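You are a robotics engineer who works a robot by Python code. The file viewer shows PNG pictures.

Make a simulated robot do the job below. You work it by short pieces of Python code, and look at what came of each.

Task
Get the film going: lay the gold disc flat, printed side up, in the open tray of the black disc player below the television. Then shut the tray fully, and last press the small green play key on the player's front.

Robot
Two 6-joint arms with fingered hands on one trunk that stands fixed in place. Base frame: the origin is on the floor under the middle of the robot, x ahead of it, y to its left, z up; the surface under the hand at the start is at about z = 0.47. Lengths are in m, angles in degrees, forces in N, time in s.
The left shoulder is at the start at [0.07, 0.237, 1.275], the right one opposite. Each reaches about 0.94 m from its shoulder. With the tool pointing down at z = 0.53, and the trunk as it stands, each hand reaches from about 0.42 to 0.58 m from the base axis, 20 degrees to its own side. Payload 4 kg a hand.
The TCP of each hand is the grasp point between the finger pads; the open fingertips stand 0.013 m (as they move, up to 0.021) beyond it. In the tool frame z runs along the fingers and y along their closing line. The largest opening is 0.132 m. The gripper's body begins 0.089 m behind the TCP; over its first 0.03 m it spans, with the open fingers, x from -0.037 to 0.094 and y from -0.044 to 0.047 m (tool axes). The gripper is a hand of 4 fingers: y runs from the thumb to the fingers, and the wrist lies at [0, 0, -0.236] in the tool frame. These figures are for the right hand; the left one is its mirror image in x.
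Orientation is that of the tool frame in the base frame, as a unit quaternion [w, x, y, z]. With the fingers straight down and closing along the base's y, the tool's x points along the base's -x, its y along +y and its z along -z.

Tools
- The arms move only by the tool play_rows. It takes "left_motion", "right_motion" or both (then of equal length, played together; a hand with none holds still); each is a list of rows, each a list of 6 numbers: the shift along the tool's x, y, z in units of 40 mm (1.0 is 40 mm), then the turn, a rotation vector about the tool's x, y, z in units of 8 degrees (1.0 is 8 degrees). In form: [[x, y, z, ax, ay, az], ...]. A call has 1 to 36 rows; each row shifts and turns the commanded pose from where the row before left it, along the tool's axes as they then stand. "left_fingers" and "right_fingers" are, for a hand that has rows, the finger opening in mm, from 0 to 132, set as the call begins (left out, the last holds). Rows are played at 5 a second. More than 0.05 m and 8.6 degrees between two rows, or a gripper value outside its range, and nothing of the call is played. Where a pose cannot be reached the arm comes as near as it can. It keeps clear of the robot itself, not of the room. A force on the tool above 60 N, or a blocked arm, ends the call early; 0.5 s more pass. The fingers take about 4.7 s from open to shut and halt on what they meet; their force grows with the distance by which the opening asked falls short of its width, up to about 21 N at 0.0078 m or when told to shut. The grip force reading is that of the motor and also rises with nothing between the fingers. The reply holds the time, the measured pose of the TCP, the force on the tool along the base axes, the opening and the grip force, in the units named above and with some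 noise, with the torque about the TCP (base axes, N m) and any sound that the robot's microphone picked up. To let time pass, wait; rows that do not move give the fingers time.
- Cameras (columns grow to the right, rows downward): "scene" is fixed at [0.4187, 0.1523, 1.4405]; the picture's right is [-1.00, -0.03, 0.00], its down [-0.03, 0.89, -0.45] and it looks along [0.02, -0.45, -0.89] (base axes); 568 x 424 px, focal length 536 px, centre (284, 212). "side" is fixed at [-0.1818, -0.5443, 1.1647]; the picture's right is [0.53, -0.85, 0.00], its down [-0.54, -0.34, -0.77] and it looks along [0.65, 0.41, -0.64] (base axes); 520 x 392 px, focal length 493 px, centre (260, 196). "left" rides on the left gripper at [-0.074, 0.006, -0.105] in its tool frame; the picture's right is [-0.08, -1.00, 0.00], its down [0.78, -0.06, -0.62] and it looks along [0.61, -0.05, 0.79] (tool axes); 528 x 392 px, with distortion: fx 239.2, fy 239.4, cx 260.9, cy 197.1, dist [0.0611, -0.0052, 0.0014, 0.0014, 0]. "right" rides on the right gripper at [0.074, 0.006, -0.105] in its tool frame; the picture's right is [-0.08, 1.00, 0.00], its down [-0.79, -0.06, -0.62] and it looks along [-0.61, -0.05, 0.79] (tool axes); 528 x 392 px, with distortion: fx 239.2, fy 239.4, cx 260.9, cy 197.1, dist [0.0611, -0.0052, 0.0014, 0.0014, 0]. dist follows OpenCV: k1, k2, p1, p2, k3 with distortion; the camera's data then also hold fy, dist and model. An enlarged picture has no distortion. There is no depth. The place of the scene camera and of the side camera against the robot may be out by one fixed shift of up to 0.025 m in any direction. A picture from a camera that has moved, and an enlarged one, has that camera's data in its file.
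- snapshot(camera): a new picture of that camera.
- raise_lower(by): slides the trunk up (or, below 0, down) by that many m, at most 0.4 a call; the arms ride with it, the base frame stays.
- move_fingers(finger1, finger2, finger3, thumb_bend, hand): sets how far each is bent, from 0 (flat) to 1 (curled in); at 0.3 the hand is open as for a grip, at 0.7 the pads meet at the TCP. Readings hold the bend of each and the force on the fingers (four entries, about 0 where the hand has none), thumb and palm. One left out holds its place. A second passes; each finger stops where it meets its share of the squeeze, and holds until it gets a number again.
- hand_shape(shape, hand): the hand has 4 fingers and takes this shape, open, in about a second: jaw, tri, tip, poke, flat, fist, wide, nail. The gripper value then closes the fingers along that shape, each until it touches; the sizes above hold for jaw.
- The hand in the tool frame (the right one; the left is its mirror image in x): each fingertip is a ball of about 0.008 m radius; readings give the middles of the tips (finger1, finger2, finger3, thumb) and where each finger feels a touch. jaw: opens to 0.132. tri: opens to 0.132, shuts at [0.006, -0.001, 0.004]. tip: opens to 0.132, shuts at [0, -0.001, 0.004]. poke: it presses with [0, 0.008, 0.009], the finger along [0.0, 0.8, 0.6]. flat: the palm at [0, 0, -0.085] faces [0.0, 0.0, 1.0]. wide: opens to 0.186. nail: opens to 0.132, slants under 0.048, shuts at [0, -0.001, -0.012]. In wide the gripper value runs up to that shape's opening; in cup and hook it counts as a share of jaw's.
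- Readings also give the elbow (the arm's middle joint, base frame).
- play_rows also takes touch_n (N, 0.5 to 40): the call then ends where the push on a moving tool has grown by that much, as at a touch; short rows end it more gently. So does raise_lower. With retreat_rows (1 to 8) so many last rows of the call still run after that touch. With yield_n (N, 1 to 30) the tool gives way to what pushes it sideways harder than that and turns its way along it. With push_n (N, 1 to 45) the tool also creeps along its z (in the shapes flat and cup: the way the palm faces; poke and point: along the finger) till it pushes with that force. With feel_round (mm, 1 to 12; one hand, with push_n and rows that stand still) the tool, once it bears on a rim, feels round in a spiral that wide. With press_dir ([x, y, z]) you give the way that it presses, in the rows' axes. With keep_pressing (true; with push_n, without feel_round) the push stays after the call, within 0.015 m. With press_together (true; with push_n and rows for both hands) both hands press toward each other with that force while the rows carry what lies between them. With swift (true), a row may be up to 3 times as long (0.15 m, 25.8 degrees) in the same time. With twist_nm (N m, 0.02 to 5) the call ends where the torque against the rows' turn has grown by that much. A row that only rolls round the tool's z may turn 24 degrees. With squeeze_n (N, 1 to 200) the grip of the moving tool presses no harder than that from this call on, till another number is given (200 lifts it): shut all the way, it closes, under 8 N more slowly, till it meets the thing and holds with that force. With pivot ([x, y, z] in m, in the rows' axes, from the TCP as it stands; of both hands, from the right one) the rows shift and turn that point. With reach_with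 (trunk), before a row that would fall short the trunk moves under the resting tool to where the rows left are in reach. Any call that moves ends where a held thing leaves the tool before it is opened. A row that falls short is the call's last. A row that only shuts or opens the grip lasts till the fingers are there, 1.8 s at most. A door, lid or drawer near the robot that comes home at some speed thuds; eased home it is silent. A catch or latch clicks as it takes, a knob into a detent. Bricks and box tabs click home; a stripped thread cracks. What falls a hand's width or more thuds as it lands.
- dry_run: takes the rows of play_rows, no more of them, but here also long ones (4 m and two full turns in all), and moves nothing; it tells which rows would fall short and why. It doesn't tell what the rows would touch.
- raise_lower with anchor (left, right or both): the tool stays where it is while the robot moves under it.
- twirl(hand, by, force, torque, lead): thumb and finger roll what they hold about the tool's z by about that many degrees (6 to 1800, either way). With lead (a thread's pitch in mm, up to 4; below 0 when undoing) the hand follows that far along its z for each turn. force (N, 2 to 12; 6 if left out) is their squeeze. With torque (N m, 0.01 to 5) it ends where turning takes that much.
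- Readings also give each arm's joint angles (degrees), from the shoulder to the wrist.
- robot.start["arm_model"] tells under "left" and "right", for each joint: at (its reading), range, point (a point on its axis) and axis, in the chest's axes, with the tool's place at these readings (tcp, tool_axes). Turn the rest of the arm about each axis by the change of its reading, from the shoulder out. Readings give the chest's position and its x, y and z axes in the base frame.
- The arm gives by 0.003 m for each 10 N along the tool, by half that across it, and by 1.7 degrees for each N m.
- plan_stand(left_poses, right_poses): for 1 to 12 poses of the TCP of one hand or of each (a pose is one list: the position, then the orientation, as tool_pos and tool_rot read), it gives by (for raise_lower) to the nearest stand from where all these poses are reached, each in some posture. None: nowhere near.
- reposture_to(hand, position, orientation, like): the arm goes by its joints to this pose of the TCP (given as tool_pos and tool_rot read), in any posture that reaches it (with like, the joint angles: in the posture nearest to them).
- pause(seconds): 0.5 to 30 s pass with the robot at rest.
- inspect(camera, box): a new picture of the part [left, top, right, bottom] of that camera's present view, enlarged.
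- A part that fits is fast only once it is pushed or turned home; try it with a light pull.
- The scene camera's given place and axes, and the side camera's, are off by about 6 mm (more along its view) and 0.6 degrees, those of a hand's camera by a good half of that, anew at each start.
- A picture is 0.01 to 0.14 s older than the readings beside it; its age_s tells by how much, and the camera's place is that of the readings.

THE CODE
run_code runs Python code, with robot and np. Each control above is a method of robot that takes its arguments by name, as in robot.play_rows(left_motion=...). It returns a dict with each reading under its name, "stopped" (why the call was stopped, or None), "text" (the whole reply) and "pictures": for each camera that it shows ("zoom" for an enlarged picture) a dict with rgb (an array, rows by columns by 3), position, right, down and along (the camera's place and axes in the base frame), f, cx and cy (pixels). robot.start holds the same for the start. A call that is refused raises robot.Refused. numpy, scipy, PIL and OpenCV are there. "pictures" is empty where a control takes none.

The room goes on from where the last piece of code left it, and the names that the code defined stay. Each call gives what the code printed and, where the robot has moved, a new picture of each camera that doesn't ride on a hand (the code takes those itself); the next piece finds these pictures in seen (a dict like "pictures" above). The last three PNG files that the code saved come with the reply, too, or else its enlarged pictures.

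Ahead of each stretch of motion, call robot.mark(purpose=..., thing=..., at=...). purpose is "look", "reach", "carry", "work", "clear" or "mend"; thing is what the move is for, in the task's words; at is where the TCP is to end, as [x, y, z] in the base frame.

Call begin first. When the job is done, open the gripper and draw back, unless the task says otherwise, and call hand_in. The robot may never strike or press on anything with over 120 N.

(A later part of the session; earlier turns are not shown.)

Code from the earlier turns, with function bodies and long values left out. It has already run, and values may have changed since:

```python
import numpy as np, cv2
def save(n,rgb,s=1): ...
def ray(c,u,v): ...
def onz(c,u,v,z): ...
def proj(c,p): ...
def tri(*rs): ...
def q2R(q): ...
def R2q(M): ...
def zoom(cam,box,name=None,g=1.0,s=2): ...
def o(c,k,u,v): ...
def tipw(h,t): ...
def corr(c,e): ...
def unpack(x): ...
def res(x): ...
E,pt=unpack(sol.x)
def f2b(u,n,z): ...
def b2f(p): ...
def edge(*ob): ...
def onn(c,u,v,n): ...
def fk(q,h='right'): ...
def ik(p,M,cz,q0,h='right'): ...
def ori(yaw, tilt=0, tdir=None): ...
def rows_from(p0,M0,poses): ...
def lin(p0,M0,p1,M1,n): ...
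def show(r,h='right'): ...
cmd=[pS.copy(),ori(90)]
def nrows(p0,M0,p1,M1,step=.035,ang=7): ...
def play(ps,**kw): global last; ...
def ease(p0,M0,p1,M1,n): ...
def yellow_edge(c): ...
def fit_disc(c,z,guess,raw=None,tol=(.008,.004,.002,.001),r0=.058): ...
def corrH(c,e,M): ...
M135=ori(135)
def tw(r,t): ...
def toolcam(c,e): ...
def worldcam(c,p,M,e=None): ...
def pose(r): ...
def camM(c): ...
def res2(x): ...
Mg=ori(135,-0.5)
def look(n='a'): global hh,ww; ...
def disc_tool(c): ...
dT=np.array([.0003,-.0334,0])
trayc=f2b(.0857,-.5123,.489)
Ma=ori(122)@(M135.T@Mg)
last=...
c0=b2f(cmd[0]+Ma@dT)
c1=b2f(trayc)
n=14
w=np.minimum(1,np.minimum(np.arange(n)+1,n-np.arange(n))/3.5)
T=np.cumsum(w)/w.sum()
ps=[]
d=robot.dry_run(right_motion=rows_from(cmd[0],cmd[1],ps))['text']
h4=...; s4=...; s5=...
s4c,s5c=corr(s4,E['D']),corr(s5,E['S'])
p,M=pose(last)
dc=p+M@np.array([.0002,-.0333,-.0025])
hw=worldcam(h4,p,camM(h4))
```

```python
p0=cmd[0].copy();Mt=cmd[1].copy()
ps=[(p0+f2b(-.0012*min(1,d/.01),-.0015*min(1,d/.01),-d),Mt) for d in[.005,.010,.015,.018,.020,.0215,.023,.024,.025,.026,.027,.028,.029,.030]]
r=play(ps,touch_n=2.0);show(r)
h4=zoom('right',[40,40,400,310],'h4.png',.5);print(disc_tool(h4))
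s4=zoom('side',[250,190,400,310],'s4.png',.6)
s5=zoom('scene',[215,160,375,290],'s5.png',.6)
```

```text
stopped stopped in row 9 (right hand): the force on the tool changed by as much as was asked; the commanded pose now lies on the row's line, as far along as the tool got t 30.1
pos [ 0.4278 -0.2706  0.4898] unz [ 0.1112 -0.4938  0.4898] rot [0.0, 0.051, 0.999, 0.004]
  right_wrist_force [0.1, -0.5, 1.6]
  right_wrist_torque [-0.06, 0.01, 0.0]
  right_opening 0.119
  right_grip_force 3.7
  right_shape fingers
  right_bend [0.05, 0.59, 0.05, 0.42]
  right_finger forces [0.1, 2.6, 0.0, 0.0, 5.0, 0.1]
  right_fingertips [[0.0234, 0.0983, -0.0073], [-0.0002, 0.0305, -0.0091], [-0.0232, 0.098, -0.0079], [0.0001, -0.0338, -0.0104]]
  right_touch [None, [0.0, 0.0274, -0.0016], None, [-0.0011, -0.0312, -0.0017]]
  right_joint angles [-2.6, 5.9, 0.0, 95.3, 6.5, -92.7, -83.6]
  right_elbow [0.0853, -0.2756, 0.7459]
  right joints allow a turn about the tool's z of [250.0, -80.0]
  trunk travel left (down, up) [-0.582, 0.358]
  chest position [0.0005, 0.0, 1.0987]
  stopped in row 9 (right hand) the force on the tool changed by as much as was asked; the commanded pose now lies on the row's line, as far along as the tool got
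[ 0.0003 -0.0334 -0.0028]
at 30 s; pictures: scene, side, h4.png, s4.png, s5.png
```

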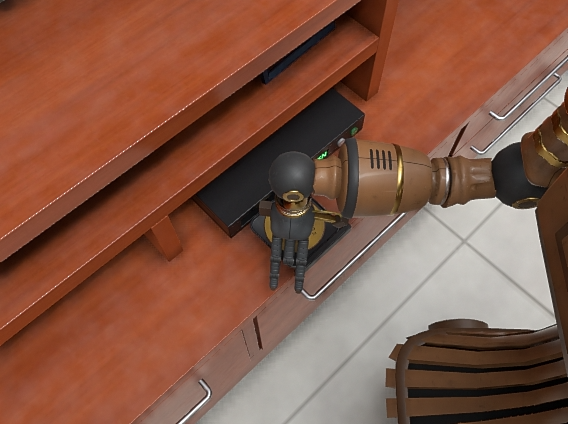

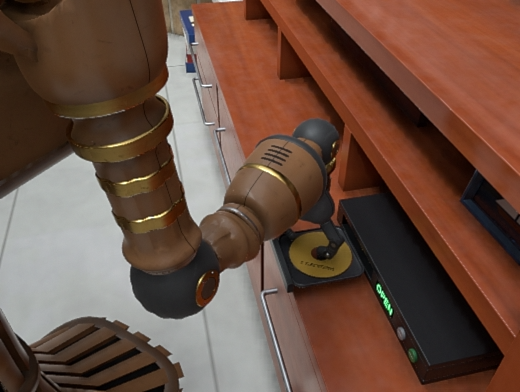

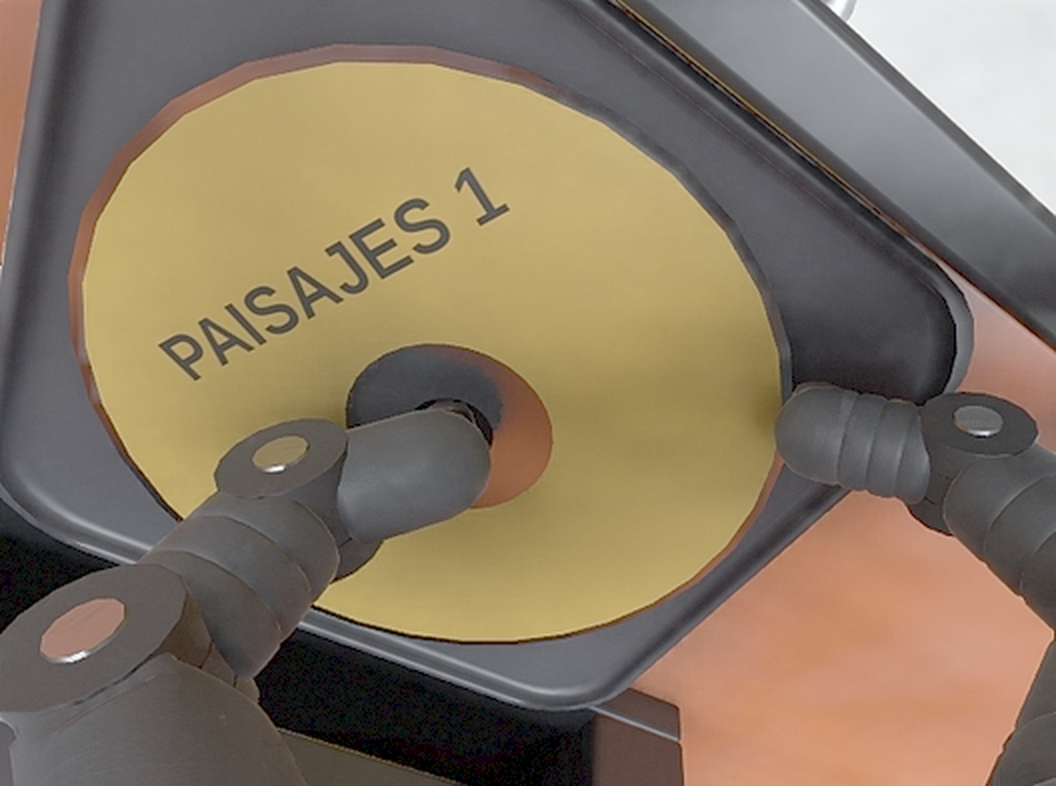

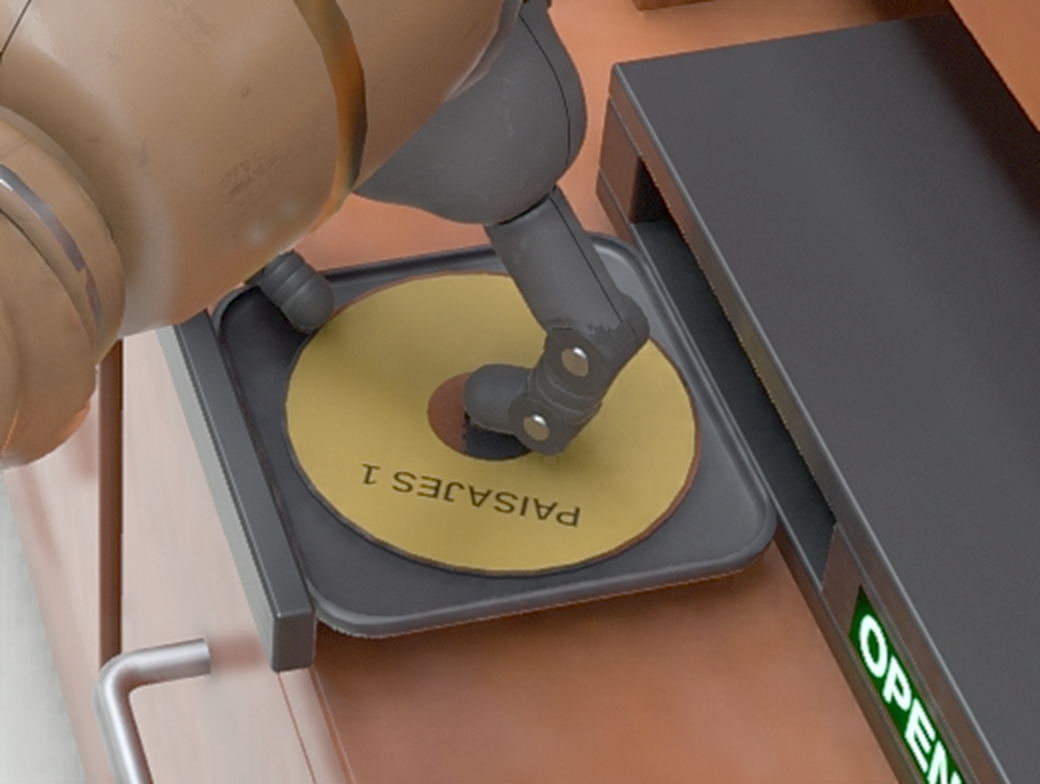

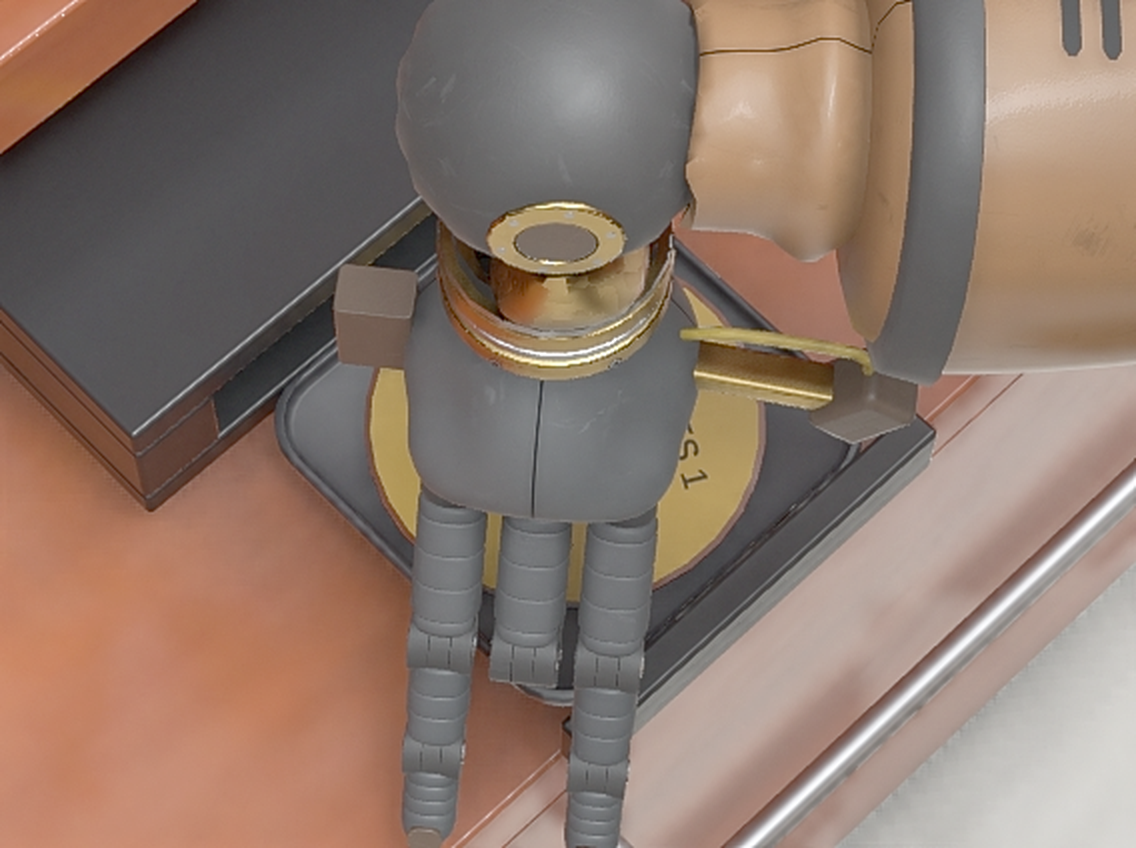

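```python
cmd[0]=pose(last)[0].copy();p0=cmd[0].copy()
robot.mark(purpose='clear',thing='gold disc',at=[float(a) for a in p0+[0,0,.03]])
r=play([(p0+[0,0,d],Mt) for d in[.001,.003,.006,.011,.019,.030]],right_fingers=53);show(r)
h4=zoom('right',[40,10,400,280],'h4.png',.5)
s4=zoom('side',[250,190,400,310],'s4.png',.6)
```

```text
stopped None t 31.7
pos [ 0.4265 -0.2692  0.5206] unz [ 0.1112 -0.4919  0.5206] rot [0.0, 0.051, 0.999, 0.004]
  right_wrist_force [-0.8, 0.2, 0.2]
  right_wrist_torque [0.03, 0.02, 0.0]
  right_opening 0.0528
  right_grip_force 0.1
  right_shape nail
  right_bend [0.01, 0.57, 0.01, 0.42]
  right_finger forces [0.0, 0.0, 0.0, 0.0, 0.0, 0.1]
  right_fingertips [[0.0231, 0.1032, -0.0119], [-0.0006, 0.0341, -0.0075], [-0.0228, 0.1028, -0.011], [0.0002, -0.0358, -0.0084]]
  right_joint angles [-2.8, 6.4, 0.0, 100.4, 7.1, -97.6, -83.0]
  right_elbow [0.0814, -0.2769, 0.7419]
  right joints allow a turn about the tool's z of [250.0, -90.0]
  trunk travel left (down, up) [-0.582, 0.358]
  chest position [0.0006, -0.0001, 1.0987]
at 32 s; pictures: scene, side, h4.png, s4.png
```

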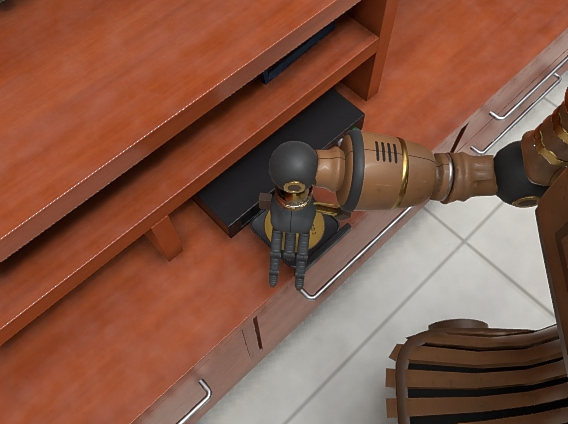

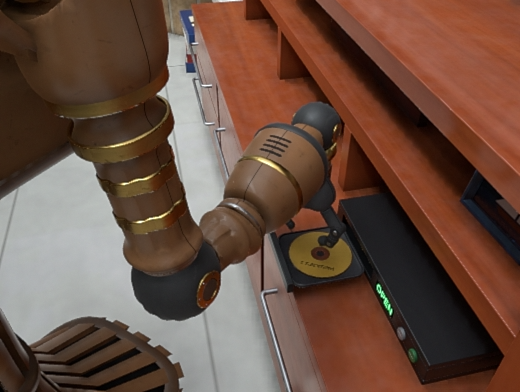

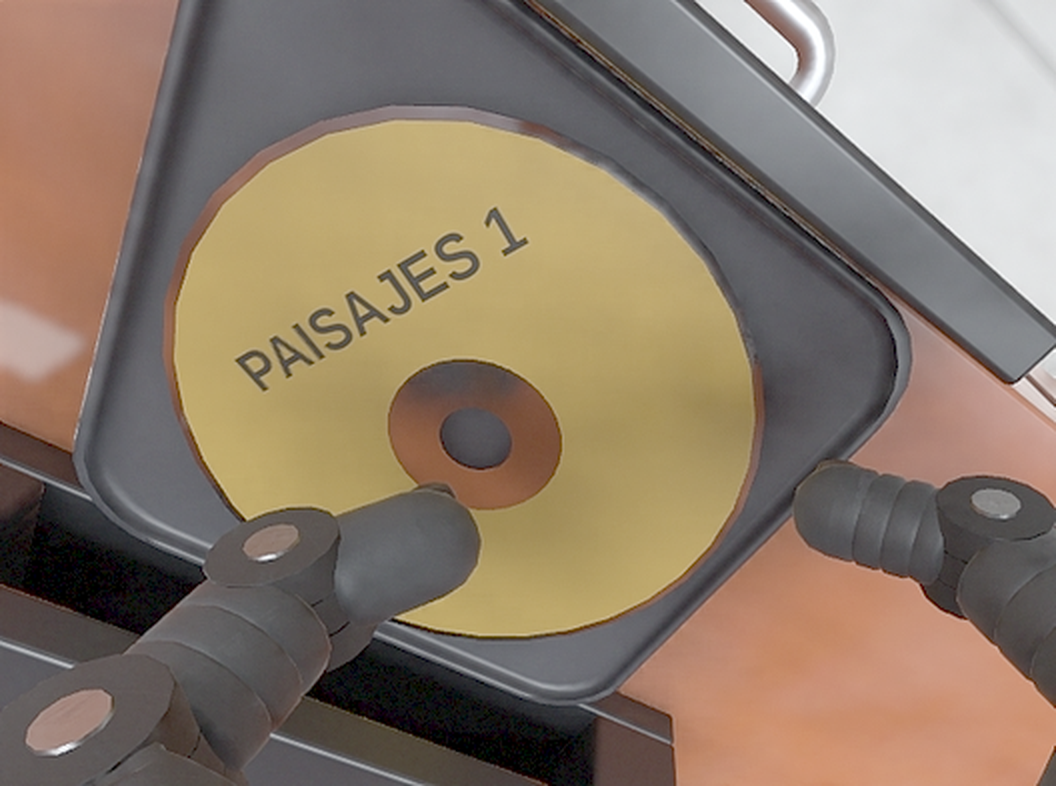

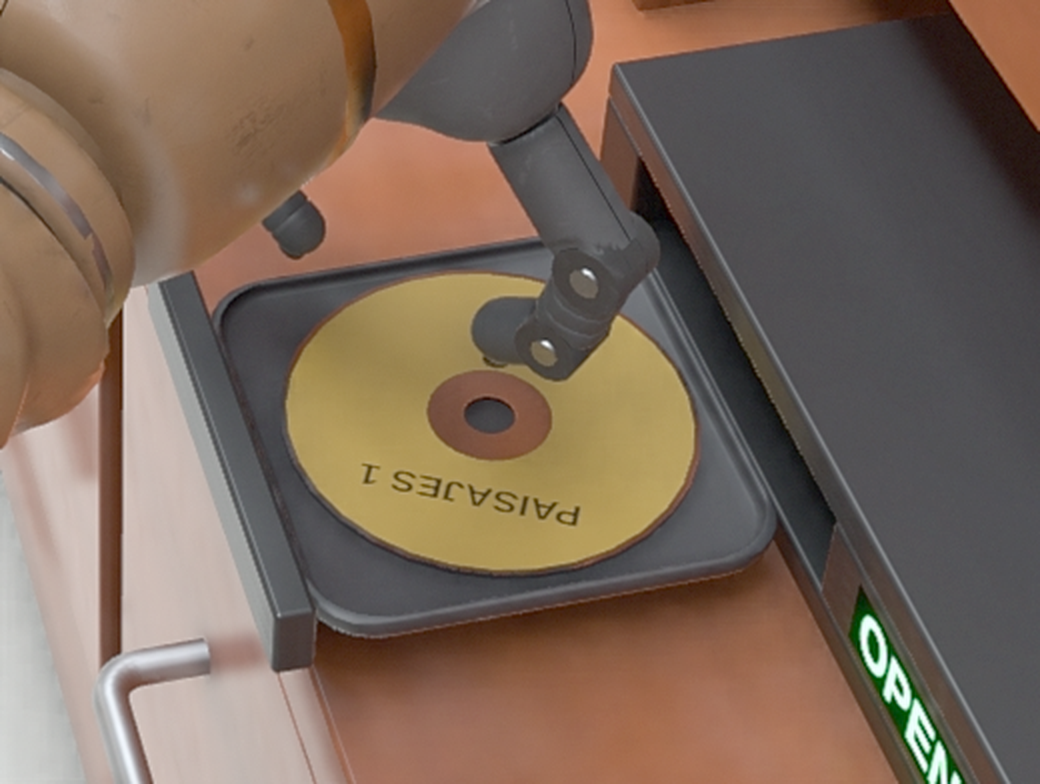

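```python
def pk(yaw,lean):
    y=np.array([np.cos(np.radians(yaw)),np.sin(np.radians(yaw)),0]);return ori(yaw,lean,-y)
ball=np.array([0,.001,.004])
def at(u,n,z,M): return (f2b(u,n,z)-M@ball,M)
for dz in[0,.05,.1]:
  for yaw,lean in[(0,30),(-20,25),(-20,35),(-45,20),(-45,30)]:
    M=pk(yaw,lean)
    way=[at(.086,-.41,.54-dz,M),at(.086,-.41,.497-dz,M),at(.086,-.578,.497-dz,M),at(.05,-.54,.497-dz,M),at(-.154,-.545,.497-dz,pk(-45,35)),at(-.154,-.575,.497-dz,pk(-45,35))]
    ps=[];a=(cmd[0],cmd[1])
    for b in way: ps+=lin(*a,*b,5);a=b
    print(dz,yaw,lean,robot.dry_run(right_motion=rows_from(cmd[0],cmd[1],ps))['text'].split('\n')[0][:200])
```

```text
0 0 30 every row is in reach
0 -20 25 right hand would fall short: row 5, 6, 7, 8, 9, 10 (row 5: the arm would meet the robot's body; short by 0.007 m and 8.0 degrees; another posture of the arm reaches the last pose; with reach_with the 
0 -20 35 right hand would fall short: row 5, 6, 7, 8, 9, 10 (row 5: the arm would meet the robot's body; short by 0.013 m and 14.0 degrees; another posture of the arm reaches the last pose; with reach_with the
0 -45 20 right hand would fall short: row 5, 6, 7, 8, 9, 10, 11 (row 5: the arm would meet the robot's body; short by 0.019 m and 27.0 degrees; another posture of the arm reaches the last pose; with reach_with
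0 -45 30 right hand would fall short: row 4, 5, 6, 7, 8, 9, 10, 11, 12 (row 4: the arm would meet the robot's body; short by 0.01 m and 15.0 degrees; another posture of the arm reaches the last pose; with reac
0.05 0 30 every row is in reach
0.05 -20 25 right hand would fall short: row 5, 6 (row 5: the arm would meet the robot's body; short by 0.003 m and 3.0 degrees; another posture of the arm reaches the last pose; with reach_with the robot looks f
0.05 -20 35 right hand would fall short: row 5, 6, 7, 8, 9, 10 (row 5: the arm would meet the robot's body; short by 0.009 m and 10.0 degrees; another posture of the arm reaches the last pose; with reach_with the
0.05 -45 20 right hand would fall short: row 5, 6, 7, 8, 9, 10 (row 5: the arm would meet the robot's body; short by 0.015 m and 22.0 degrees; another posture of the arm reaches the last pose; with reach_with the
0.05 -45 30 right hand would fall short: row 4, 5, 6, 7, 8, 9, 10, 11 (row 4: the arm would meet the robot's body; short by 0.007 m and 11.0 degrees; another posture of the arm reaches the last pose; with reach_w
0.1 0 30 every row is in reach
0.1 -20 25 every row is in reach
0.1 -20 35 right hand would fall short: row 5, 6, 7, 8 (row 5: the arm would meet the robot's body; short by 0.005 m and 5.0 degrees; another posture of the arm reaches the last pose; with reach_with the robot l
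0.1 -45 20 right hand would fall short: row 5, 6, 7, 8, 9, 10 (row 5: the arm would meet the robot's body; short by 0.013 m and 14.0 degrees; another posture of the arm reaches the last pose; with reach_with the
0.1 -45 30 right hand would fall short: row 4, 5, 6, 7, 8, 9, 10, 11 (row 4: the arm would meet the robot's body; short by 0.004 m and 5.0 degrees; another posture of the arm reaches the last pose; with reach_wi
at 32 s; pictures: scene, side
```

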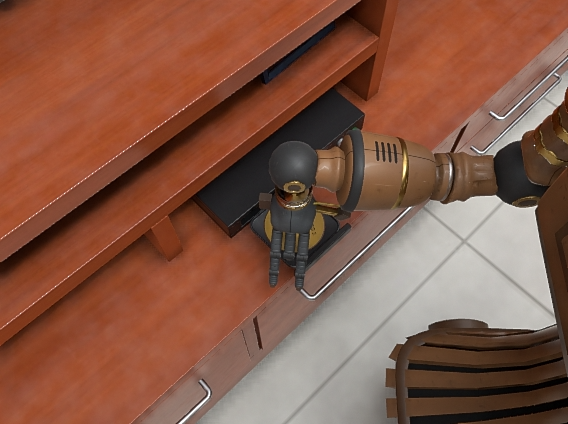

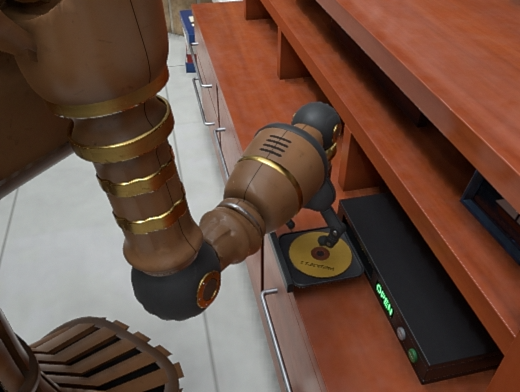

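```python
Mp=pk(0,30)
robot.mark(purpose='reach',thing='open tray of the disc player',at=[float(a) for a in at(.086,-.42,.4965,Mp)[0]])
ps=ease(cmd[0],cmd[1],*at(.086,-.412,.54,Mp),15)
ps=[(p+[0,0,.018*np.sin(np.pi*(i+1)/15)],M) for i,(p,M) in enumerate(ps)]
d=robot.dry_run(right_motion=rows_from(cmd[0],cmd[1],ps))['text'];print(d)
if d.startswith('every'):
    r=play(ps);print(r['stopped'])
    last=robot.hand_shape(shape='poke',hand='right');show(last)
    h5=robot.snapshot(camera='right')['pictures']['right'];save('h5.png',h5['rgb'],2)
    s5=zoom('scene',[235,150,435,300],'s5.png',.6)
```

```text
every row is in reach
right fingertips at the last pose, as now bent (base frame): [[0.431, -0.208, 0.605], [0.374, -0.231, 0.567], [0.431, -0.254, 0.605], [0.312, -0.231, 0.533]]
None
stopped None t 36.6
pos [ 0.3477 -0.2303  0.5442] unz [ 0.083  -0.4087  0.5442] rot [0.184, 0.682, 0.684, 0.184]
  right_wrist_force [-0.4, -0.2, -0.9]
  right_wrist_torque [-0.02, -0.01, 0.01]
  right_opening 0.0
  right_grip_force 0.0
  right_shape poke
  right_bend [0.8, 0.77, 0.8, 0.9]
  right_finger forces [0.0, 0.0, 0.0, 0.1, 0.0, 0.1]
  right_fingertips [[0.0232, 0.009, -0.0304], [0.0003, 0.0142, -0.0277], [-0.0229, 0.0086, -0.0295], [0.0004, 0.0024, 0.0014]]
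  right_joint angles [-35.3, -1.1, 0.0, 123.8, -0.3, -58.5, -1.1]
  right_elbow [-0.113, -0.2291, 0.7912]
  trunk travel left (down, up) [-0.582, 0.358]
  chest position [0.0007, -0.0001, 1.0987]
at 37 s; pictures: scene, side, h5.png, s5.png
```

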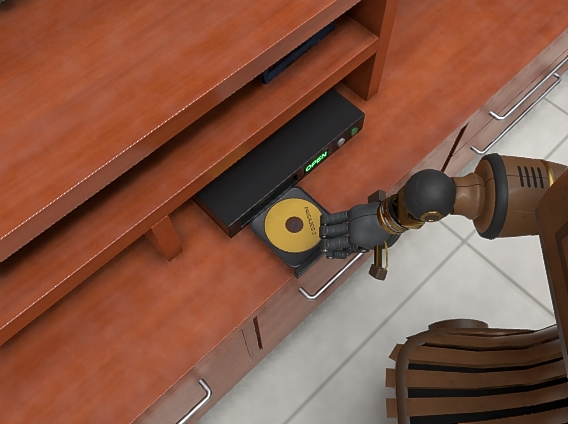

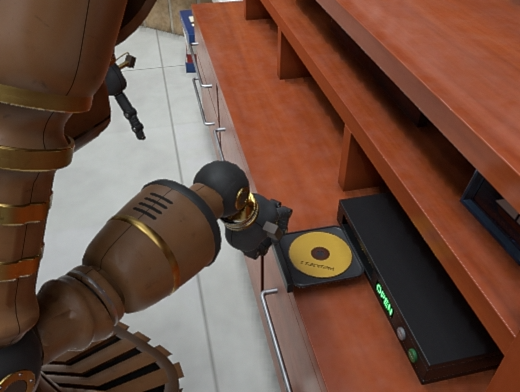

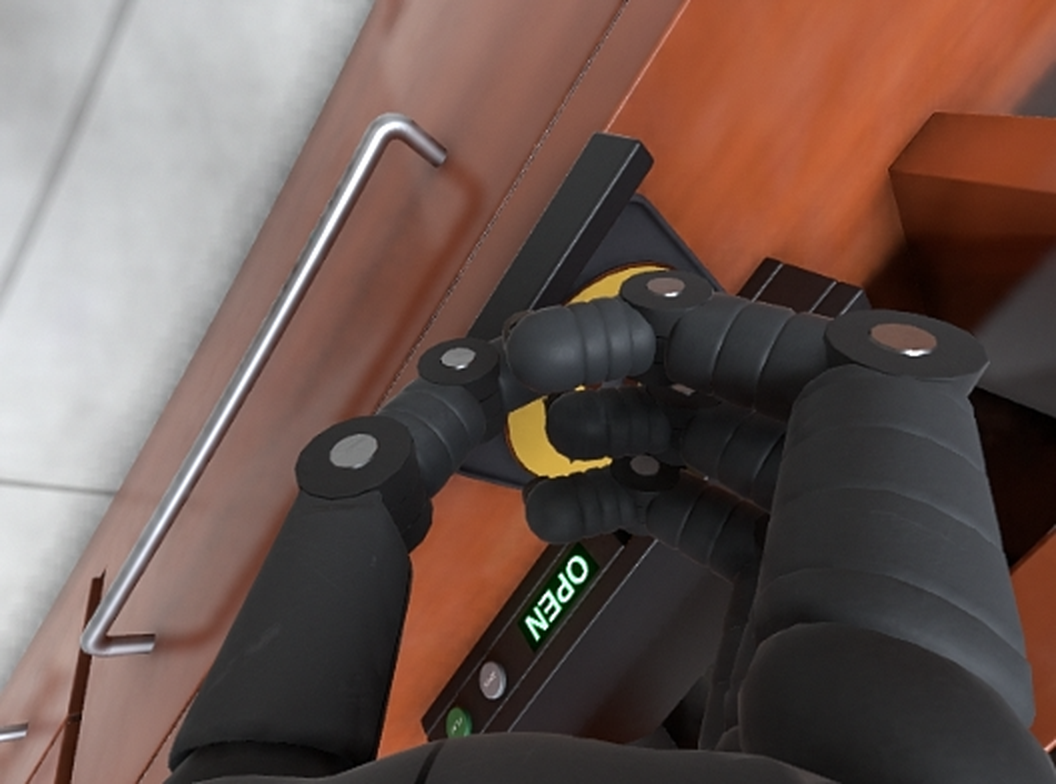

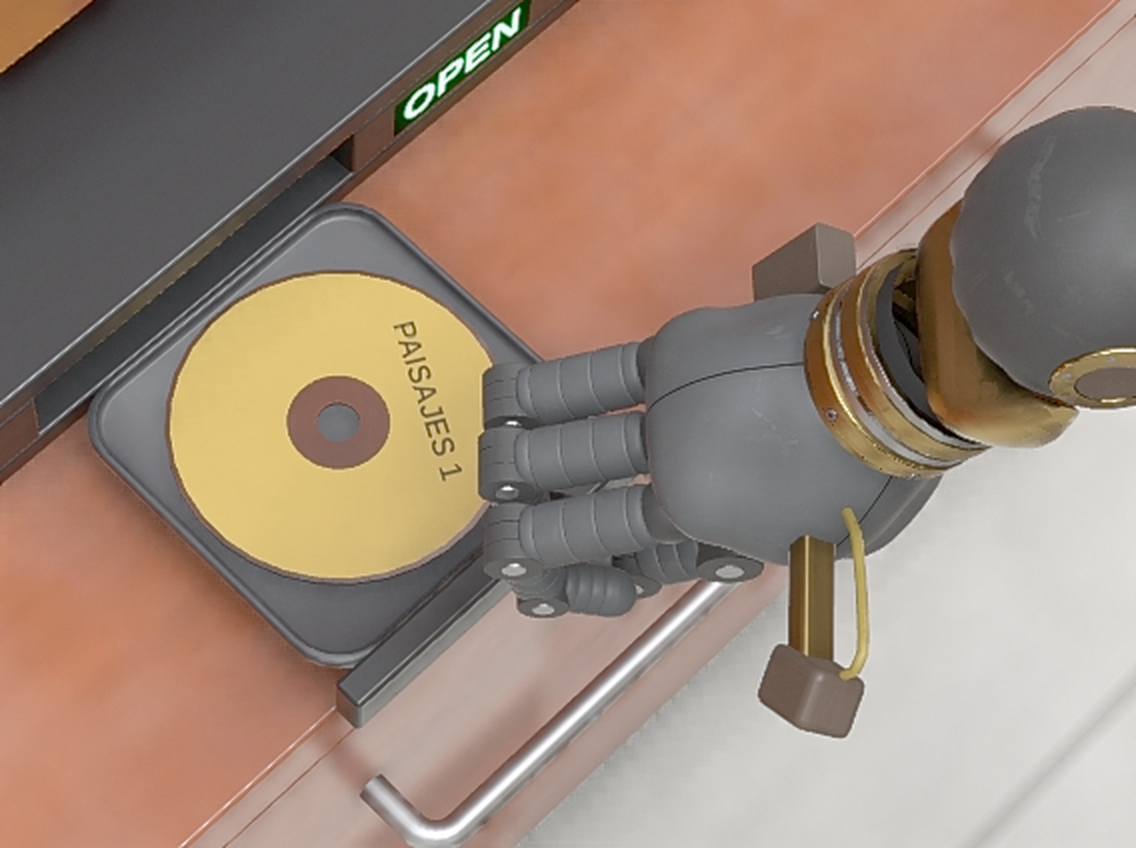

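```python
ball=np.array([0,.002,.002])
Me=pk(-45,46)
cmd[0]=cmd[0]+0.5*(pose(last)[0]-cmd[0])
psA=[at(.086,-.412,.527,Mp),at(.086,-.413,.511,Mp),at(.086,-.415,.500,Mp),at(.086,-.419,.4965,Mp)]
ns=list(np.linspace(-.429,-.559,14))+[-.564,-.568,-.571,-.574,-.576,-.578,-.580,-.582,-.584]
psB=[]
for n_ in ns:
    t=np.clip((-.44-n_)/.11,0,1);psB.append(at(.086,n_,.4965,pk(-45*t,30+16*t)))
d=robot.dry_run(right_motion=rows_from(cmd[0],cmd[1],psA+psB))['text'];print(d)
if d.startswith('every'):
    r=play(psA);print(r['stopped'],b2f(tw(r,ball)),r['right_wrist_force'])
    robot.mark(purpose='work',thing='open tray of the disc player',at=[float(a) for a in at(.086,-.578,.4965,Me)[0]])
    r=play(psB,touch_n=9);show(r);print(b2f(tw(r,ball)))
    h5=zoom('right',[110,40,400,330],'h5.png',.6)
    s5=zoom('scene',[215,110,385,270],'s5.png',.6)
    s4=zoom('side',[280,180,460,380],'s4.png',.6)
```

```text
every row is in reach
right fingertips at the last pose, as now bent (base frame): [[0.477, -0.324, 0.524], [0.465, -0.344, 0.525], [0.445, -0.356, 0.524], [0.473, -0.352, 0.497]]
None [ 0.0834 -0.4198  0.4959] [0.2, 0.2, 0.1]
stopped None t 45.7
pos [ 0.4703 -0.3492  0.4959] unz [ 0.0856 -0.5795  0.4959] rot [0.36, 0.85, 0.354, 0.15]
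  right_wrist_force [-2.1, 1.9, -0.7]
  right_wrist_torque [0.0, 0.04, -0.05]
  right_opening 0.0
  right_grip_force 0.0
  right_shape poke
  right_bend [0.81, 0.8, 0.81, 0.34]
  right_finger forces [0.0, 0.1, 0.1, 0.1, 3.3, 0.0]
  right_fingertips [[0.0222, 0.0115, -0.0334], [0.0003, 0.0114, -0.0329], [-0.0232, 0.0107, -0.0326], [-0.0005, 0.0008, 0.0043]]
  right_touch [None, None, None, [-0.0061, 0.0024, 0.0143]]
  right_joint angles [-13.4, -1.1, 0.0, 94.5, -40.6, -52.2, 61.3]
  right_elbow [0.0143, -0.2277, 0.7433]
  right joints allow a turn about the tool's z of [110.0, -230.0]
  trunk travel left (down, up) [-0.582, 0.358]
  chest position [0.0006, 0.0001, 1.0987]
[ 0.0856 -0.5823  0.4959]
at 46 s; pictures: scene, side, h5.png, s5.png, s4.png
```

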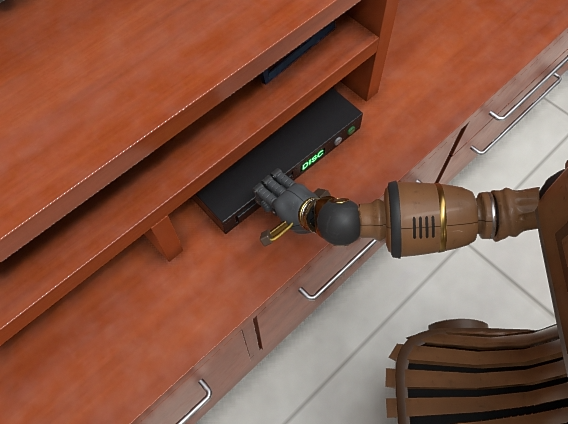

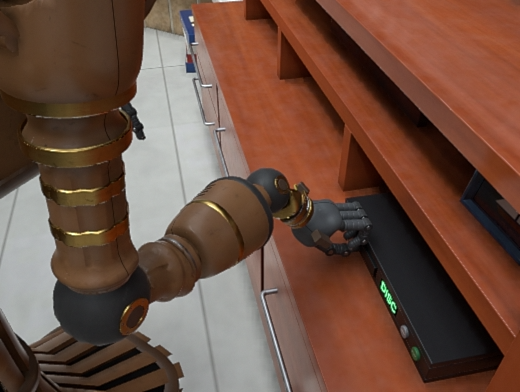

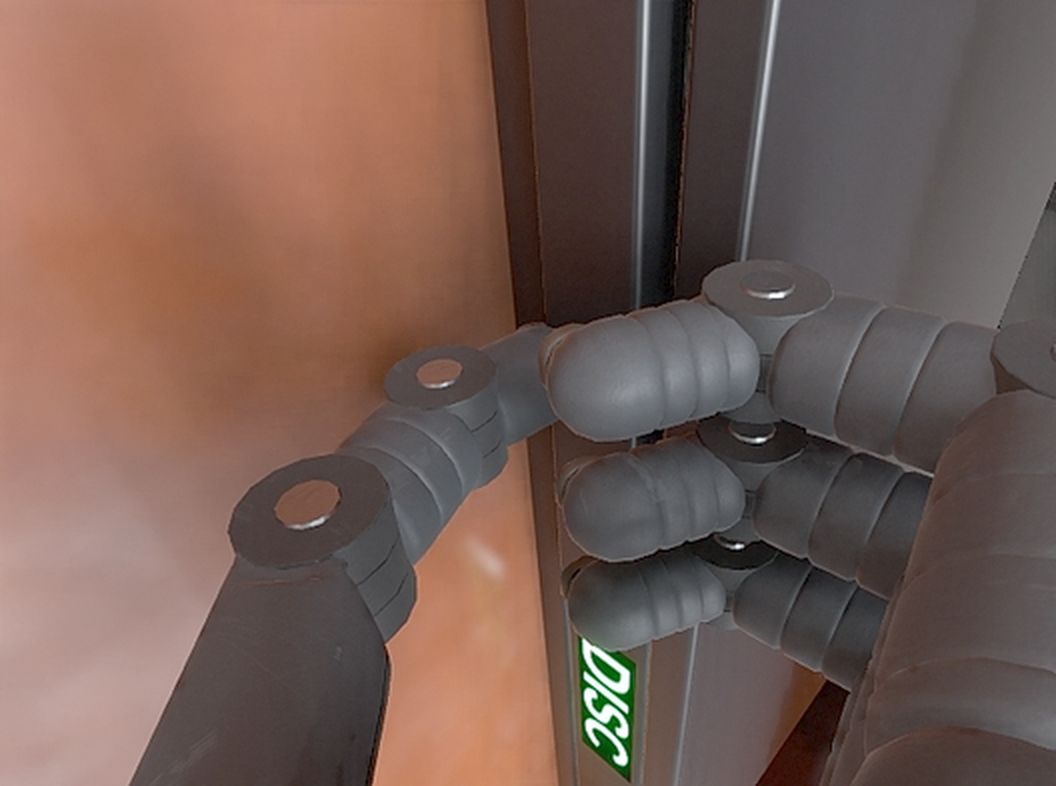

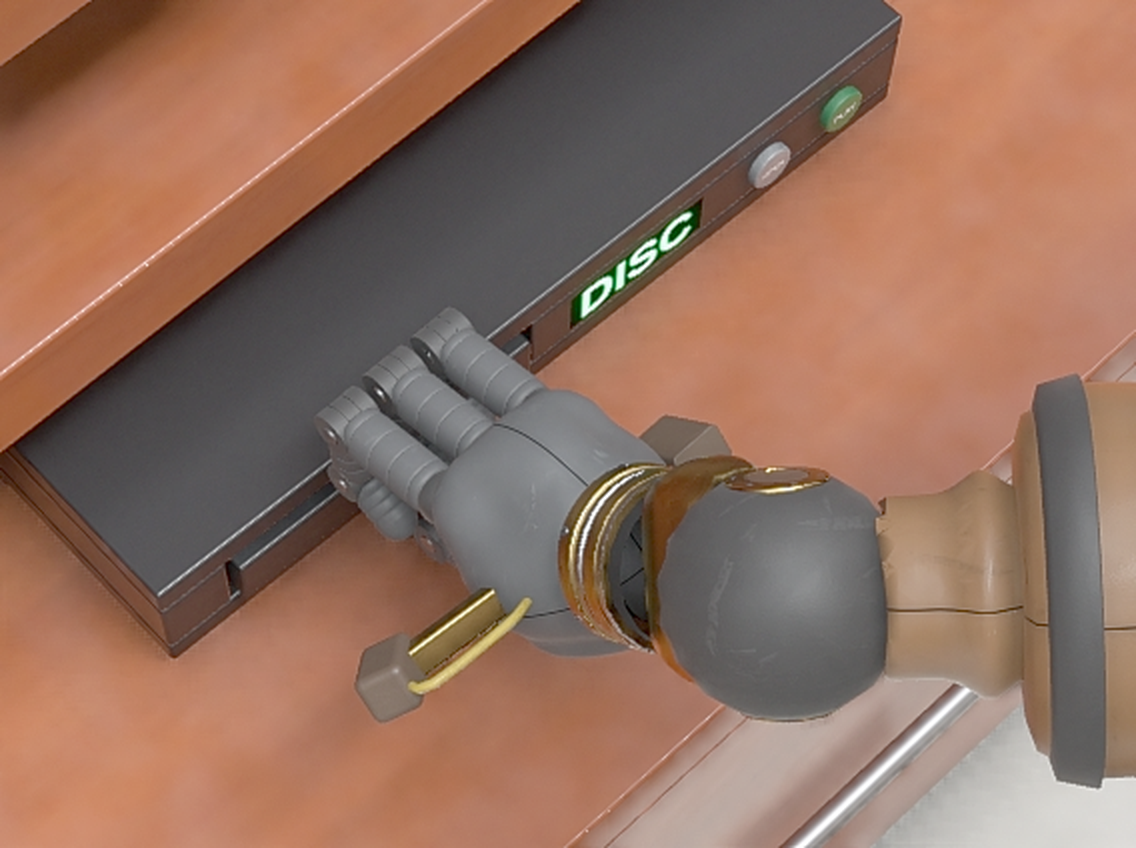

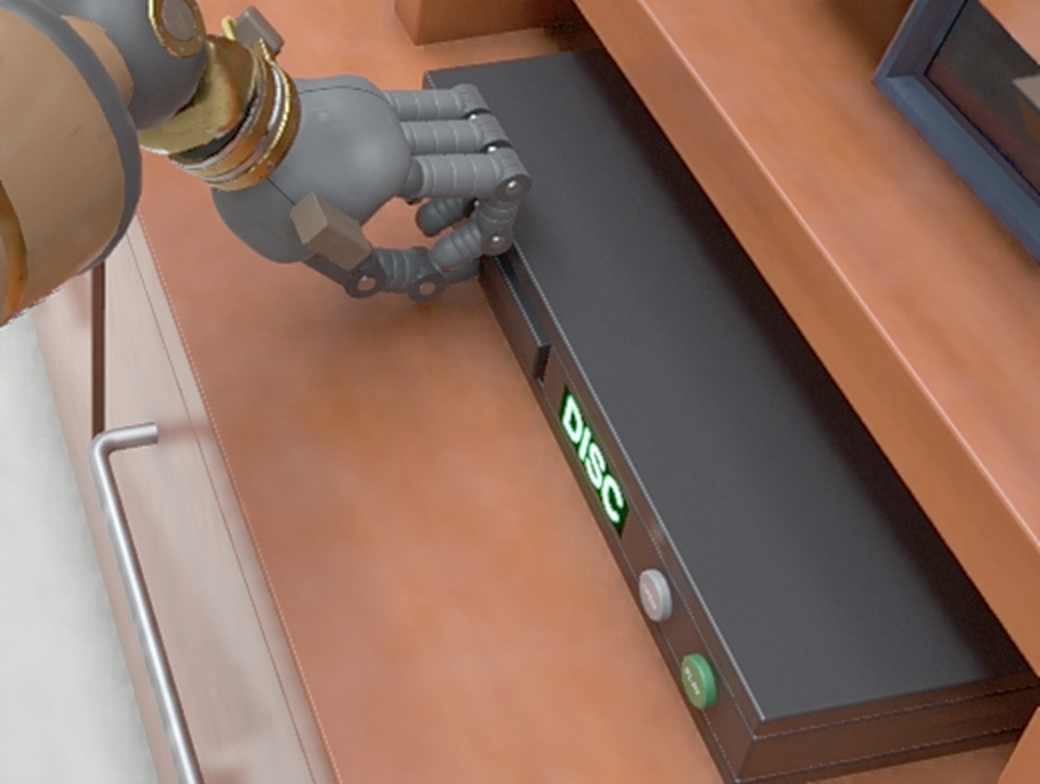

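```python
print(last['text'][-300:])
k1=zoom('scene',[320,95,390,150],'k1.png',.6)
k2=zoom('scene',[205,190,275,245],'k2.png',.5)
k3=zoom('side',[350,245,420,300],'k3.png',.5)
s5c,s4c=corr(s5,E['S']),corr(s4,E['D'])
def T2(a,b): 
    p,e=tri(ray(a[0],a[1]/2,a[2]/2),ray(b[0],b[1]/2,b[2]/2));return b2f(p),round(e[0],4)
print('TL',T2((s5c,158,594),(s4c,426,73)),'TR',T2((s5c,901,18),(s4c,761,719)),'PLAY',T2((s5c,845,113),(s4c,693,682)))
print('panel L',b2f(onz(s5c,239/2,571/2,.5065)),'R',b2f(onz(s4c,539/2,348/2,.5065)),b2f(onz(s5c,528/2,344/2,.5065)))
```

```text
4.5, -40.6, -52.2, 61.3]
right_elbow: [0.0143, -0.2277, 0.7433]
right joints allow a turn about the tool's z of: [110.0, -230.0]
trunk travel left (down, up): [-0.582, 0.358]
chest position: [0.0006, 0.0001, 1.0987]
chest axes: [[1.0, -0.0001, -0.0001], [0.0001, 1.0, -0.0002], [0.0001, 0.0002, 1.0]]
TL (array([ 0.1912, -0.6009,  0.5233]), 0.0003) TR (array([-0.1861, -0.5904,  0.5234]), 0.0003) PLAY (array([-0.1523, -0.5853,  0.4976]), 0.0001)
panel L [ 0.1598 -0.5953  0.5065] R [ 0.0153 -0.5909  0.5065] [ 0.0172 -0.5918  0.5065]
at 46 s; pictures: k1.png, k2.png, k3.png
```

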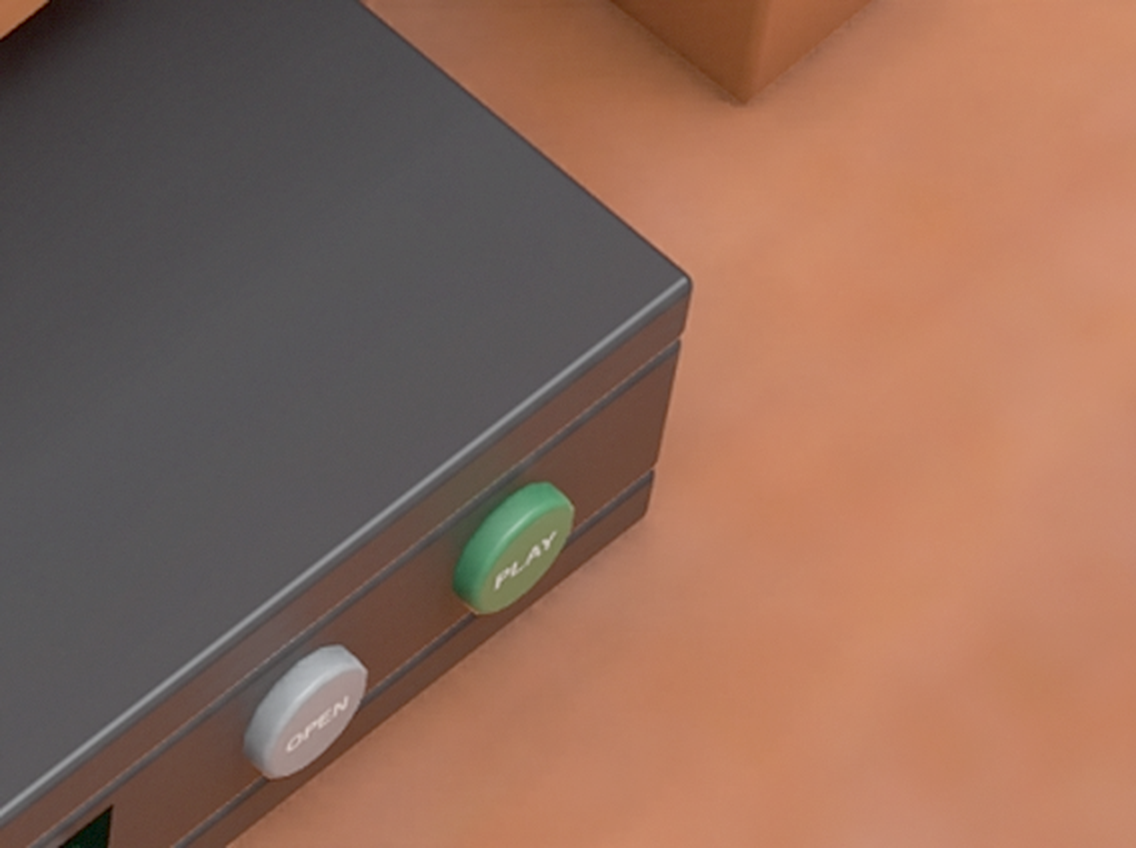

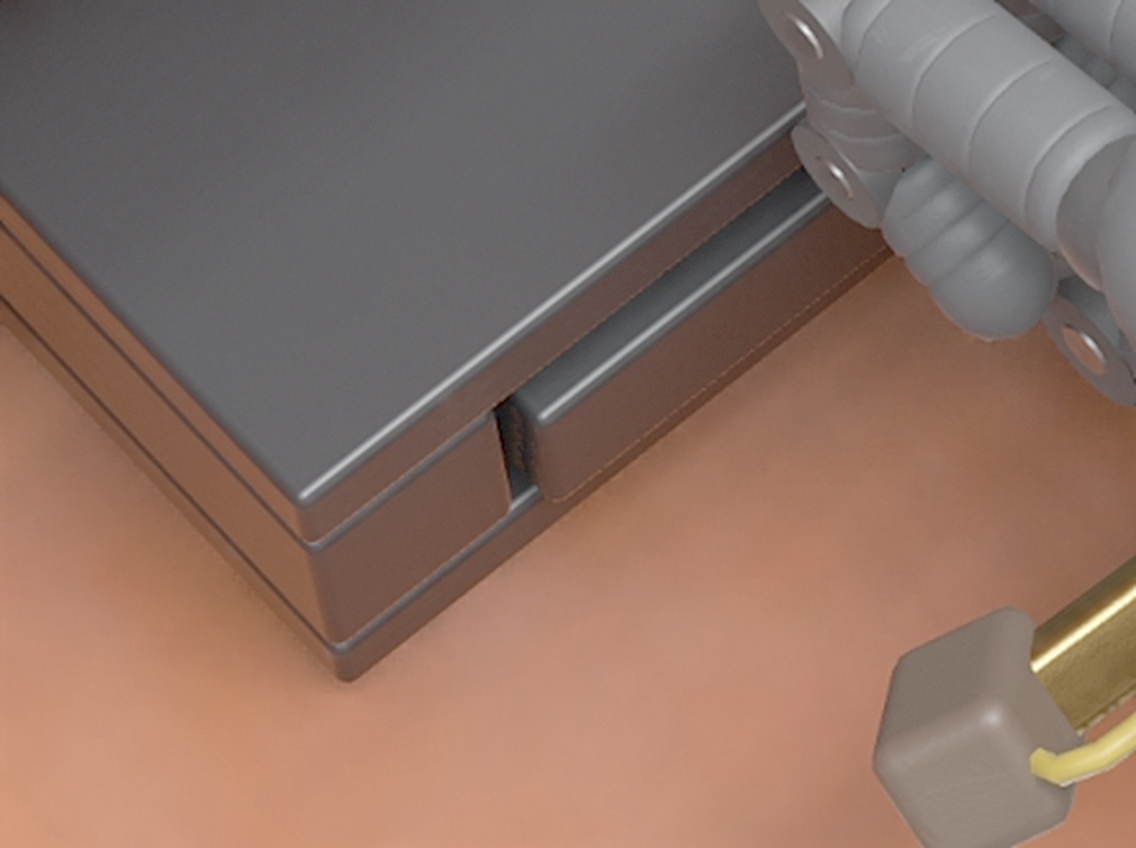

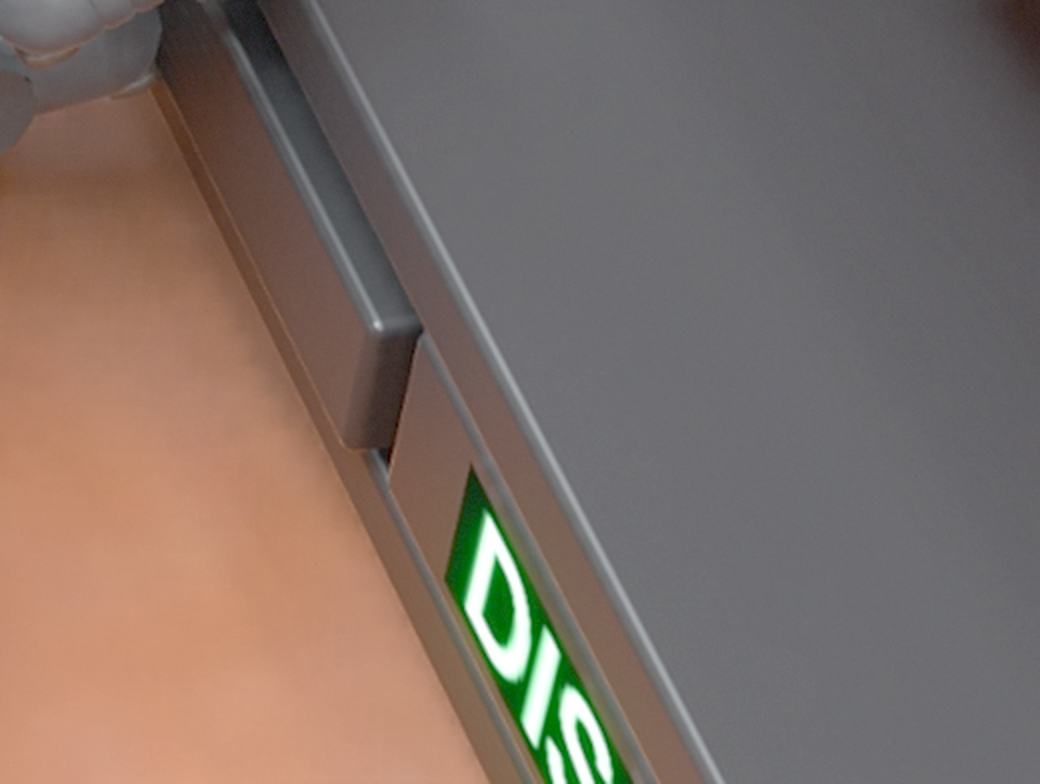

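```python
key=np.array([-.1523,-.5848,.4975])
robot.mark(purpose='reach',thing='green play key',at=[float(a) for a in at(key[0],-.564,key[2],Me)[0]])
n=12;w=np.minimum(1,np.minimum(np.arange(n)+.3,n-np.arange(n)-.7)/2.5);T=np.cumsum(w)/w.sum()
nn=[-.572,-.561,-.553,-.548,-.546,-.545,-.545,-.546,-.548,-.552,-.558,-.565]
ps=[at(.086+(key[0]-.086)*t,a,.4965+.001*t,Me) for t,a in zip(T,nn)]
d=robot.dry_run(right_motion=rows_from(cmd[0],cmd[1],ps))['text'];print(d)
if d.startswith('every'):
    r=play(ps);show(r);print(b2f(tw(r,ball)),b2f(tw(r,r['right_fingertips'][3])))
    h5=zoom('right',[170,90,370,250],'h5.png',.6)
    k1=zoom('scene',[315,95,395,160],'k1.png',.6)
    k3=zoom('side',[360,310,460,385],'k3.png',.6)
    print('key in hand cam',proj(worldcam(h5,pose(r)[0],camM(h5)),f2b(*key))*2)
```

```text
every row is in reach
right fingertips at the last pose, as now bent (base frame): [[0.295, -0.478, 0.529], [0.279, -0.495, 0.529], [0.263, -0.511, 0.529], [0.293, -0.508, 0.495]]
stopped None t 48.5
pos [ 0.2906 -0.5081  0.4967] unz [-0.1538 -0.5648  0.4967] rot [0.361, 0.85, 0.353, 0.15]
  right_wrist_force [0.3, 0.0, -0.1]
  right_wrist_torque [0.02, 0.0, -0.02]
  right_opening 0.0
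  right_grip_force 0.1
  right_shape poke
  right_bend [0.81, 0.8, 0.81, 0.34]
  right_finger forces [0.0, 0.0, 0.0, 0.0, 0.0, 0.0]
  right_fingertips [[0.0222, 0.0115, -0.0334], [0.0003, 0.0114, -0.0329], [-0.0232, 0.0107, -0.0326], [0.0005, 0.0005, 0.0037]]
  right_joint angles [-42.3, 30.5, 0.0, 105.4, -29.7, -45.0, 88.8]
  right_elbow [-0.1152, -0.4196, 0.8481]
  right joints allow a turn about the tool's z of [80.0, -260.0]
  trunk travel left (down, up) [-0.582, 0.358]
  chest position [0.0008, -0.0002, 1.0987]
[-0.1538 -0.5676  0.4968] [-0.1533 -0.5678  0.4945]
key in hand cam [606.0504 364.8312]
at 49 s; pictures: scene, side, h5.png, k1.png, k3.png
```

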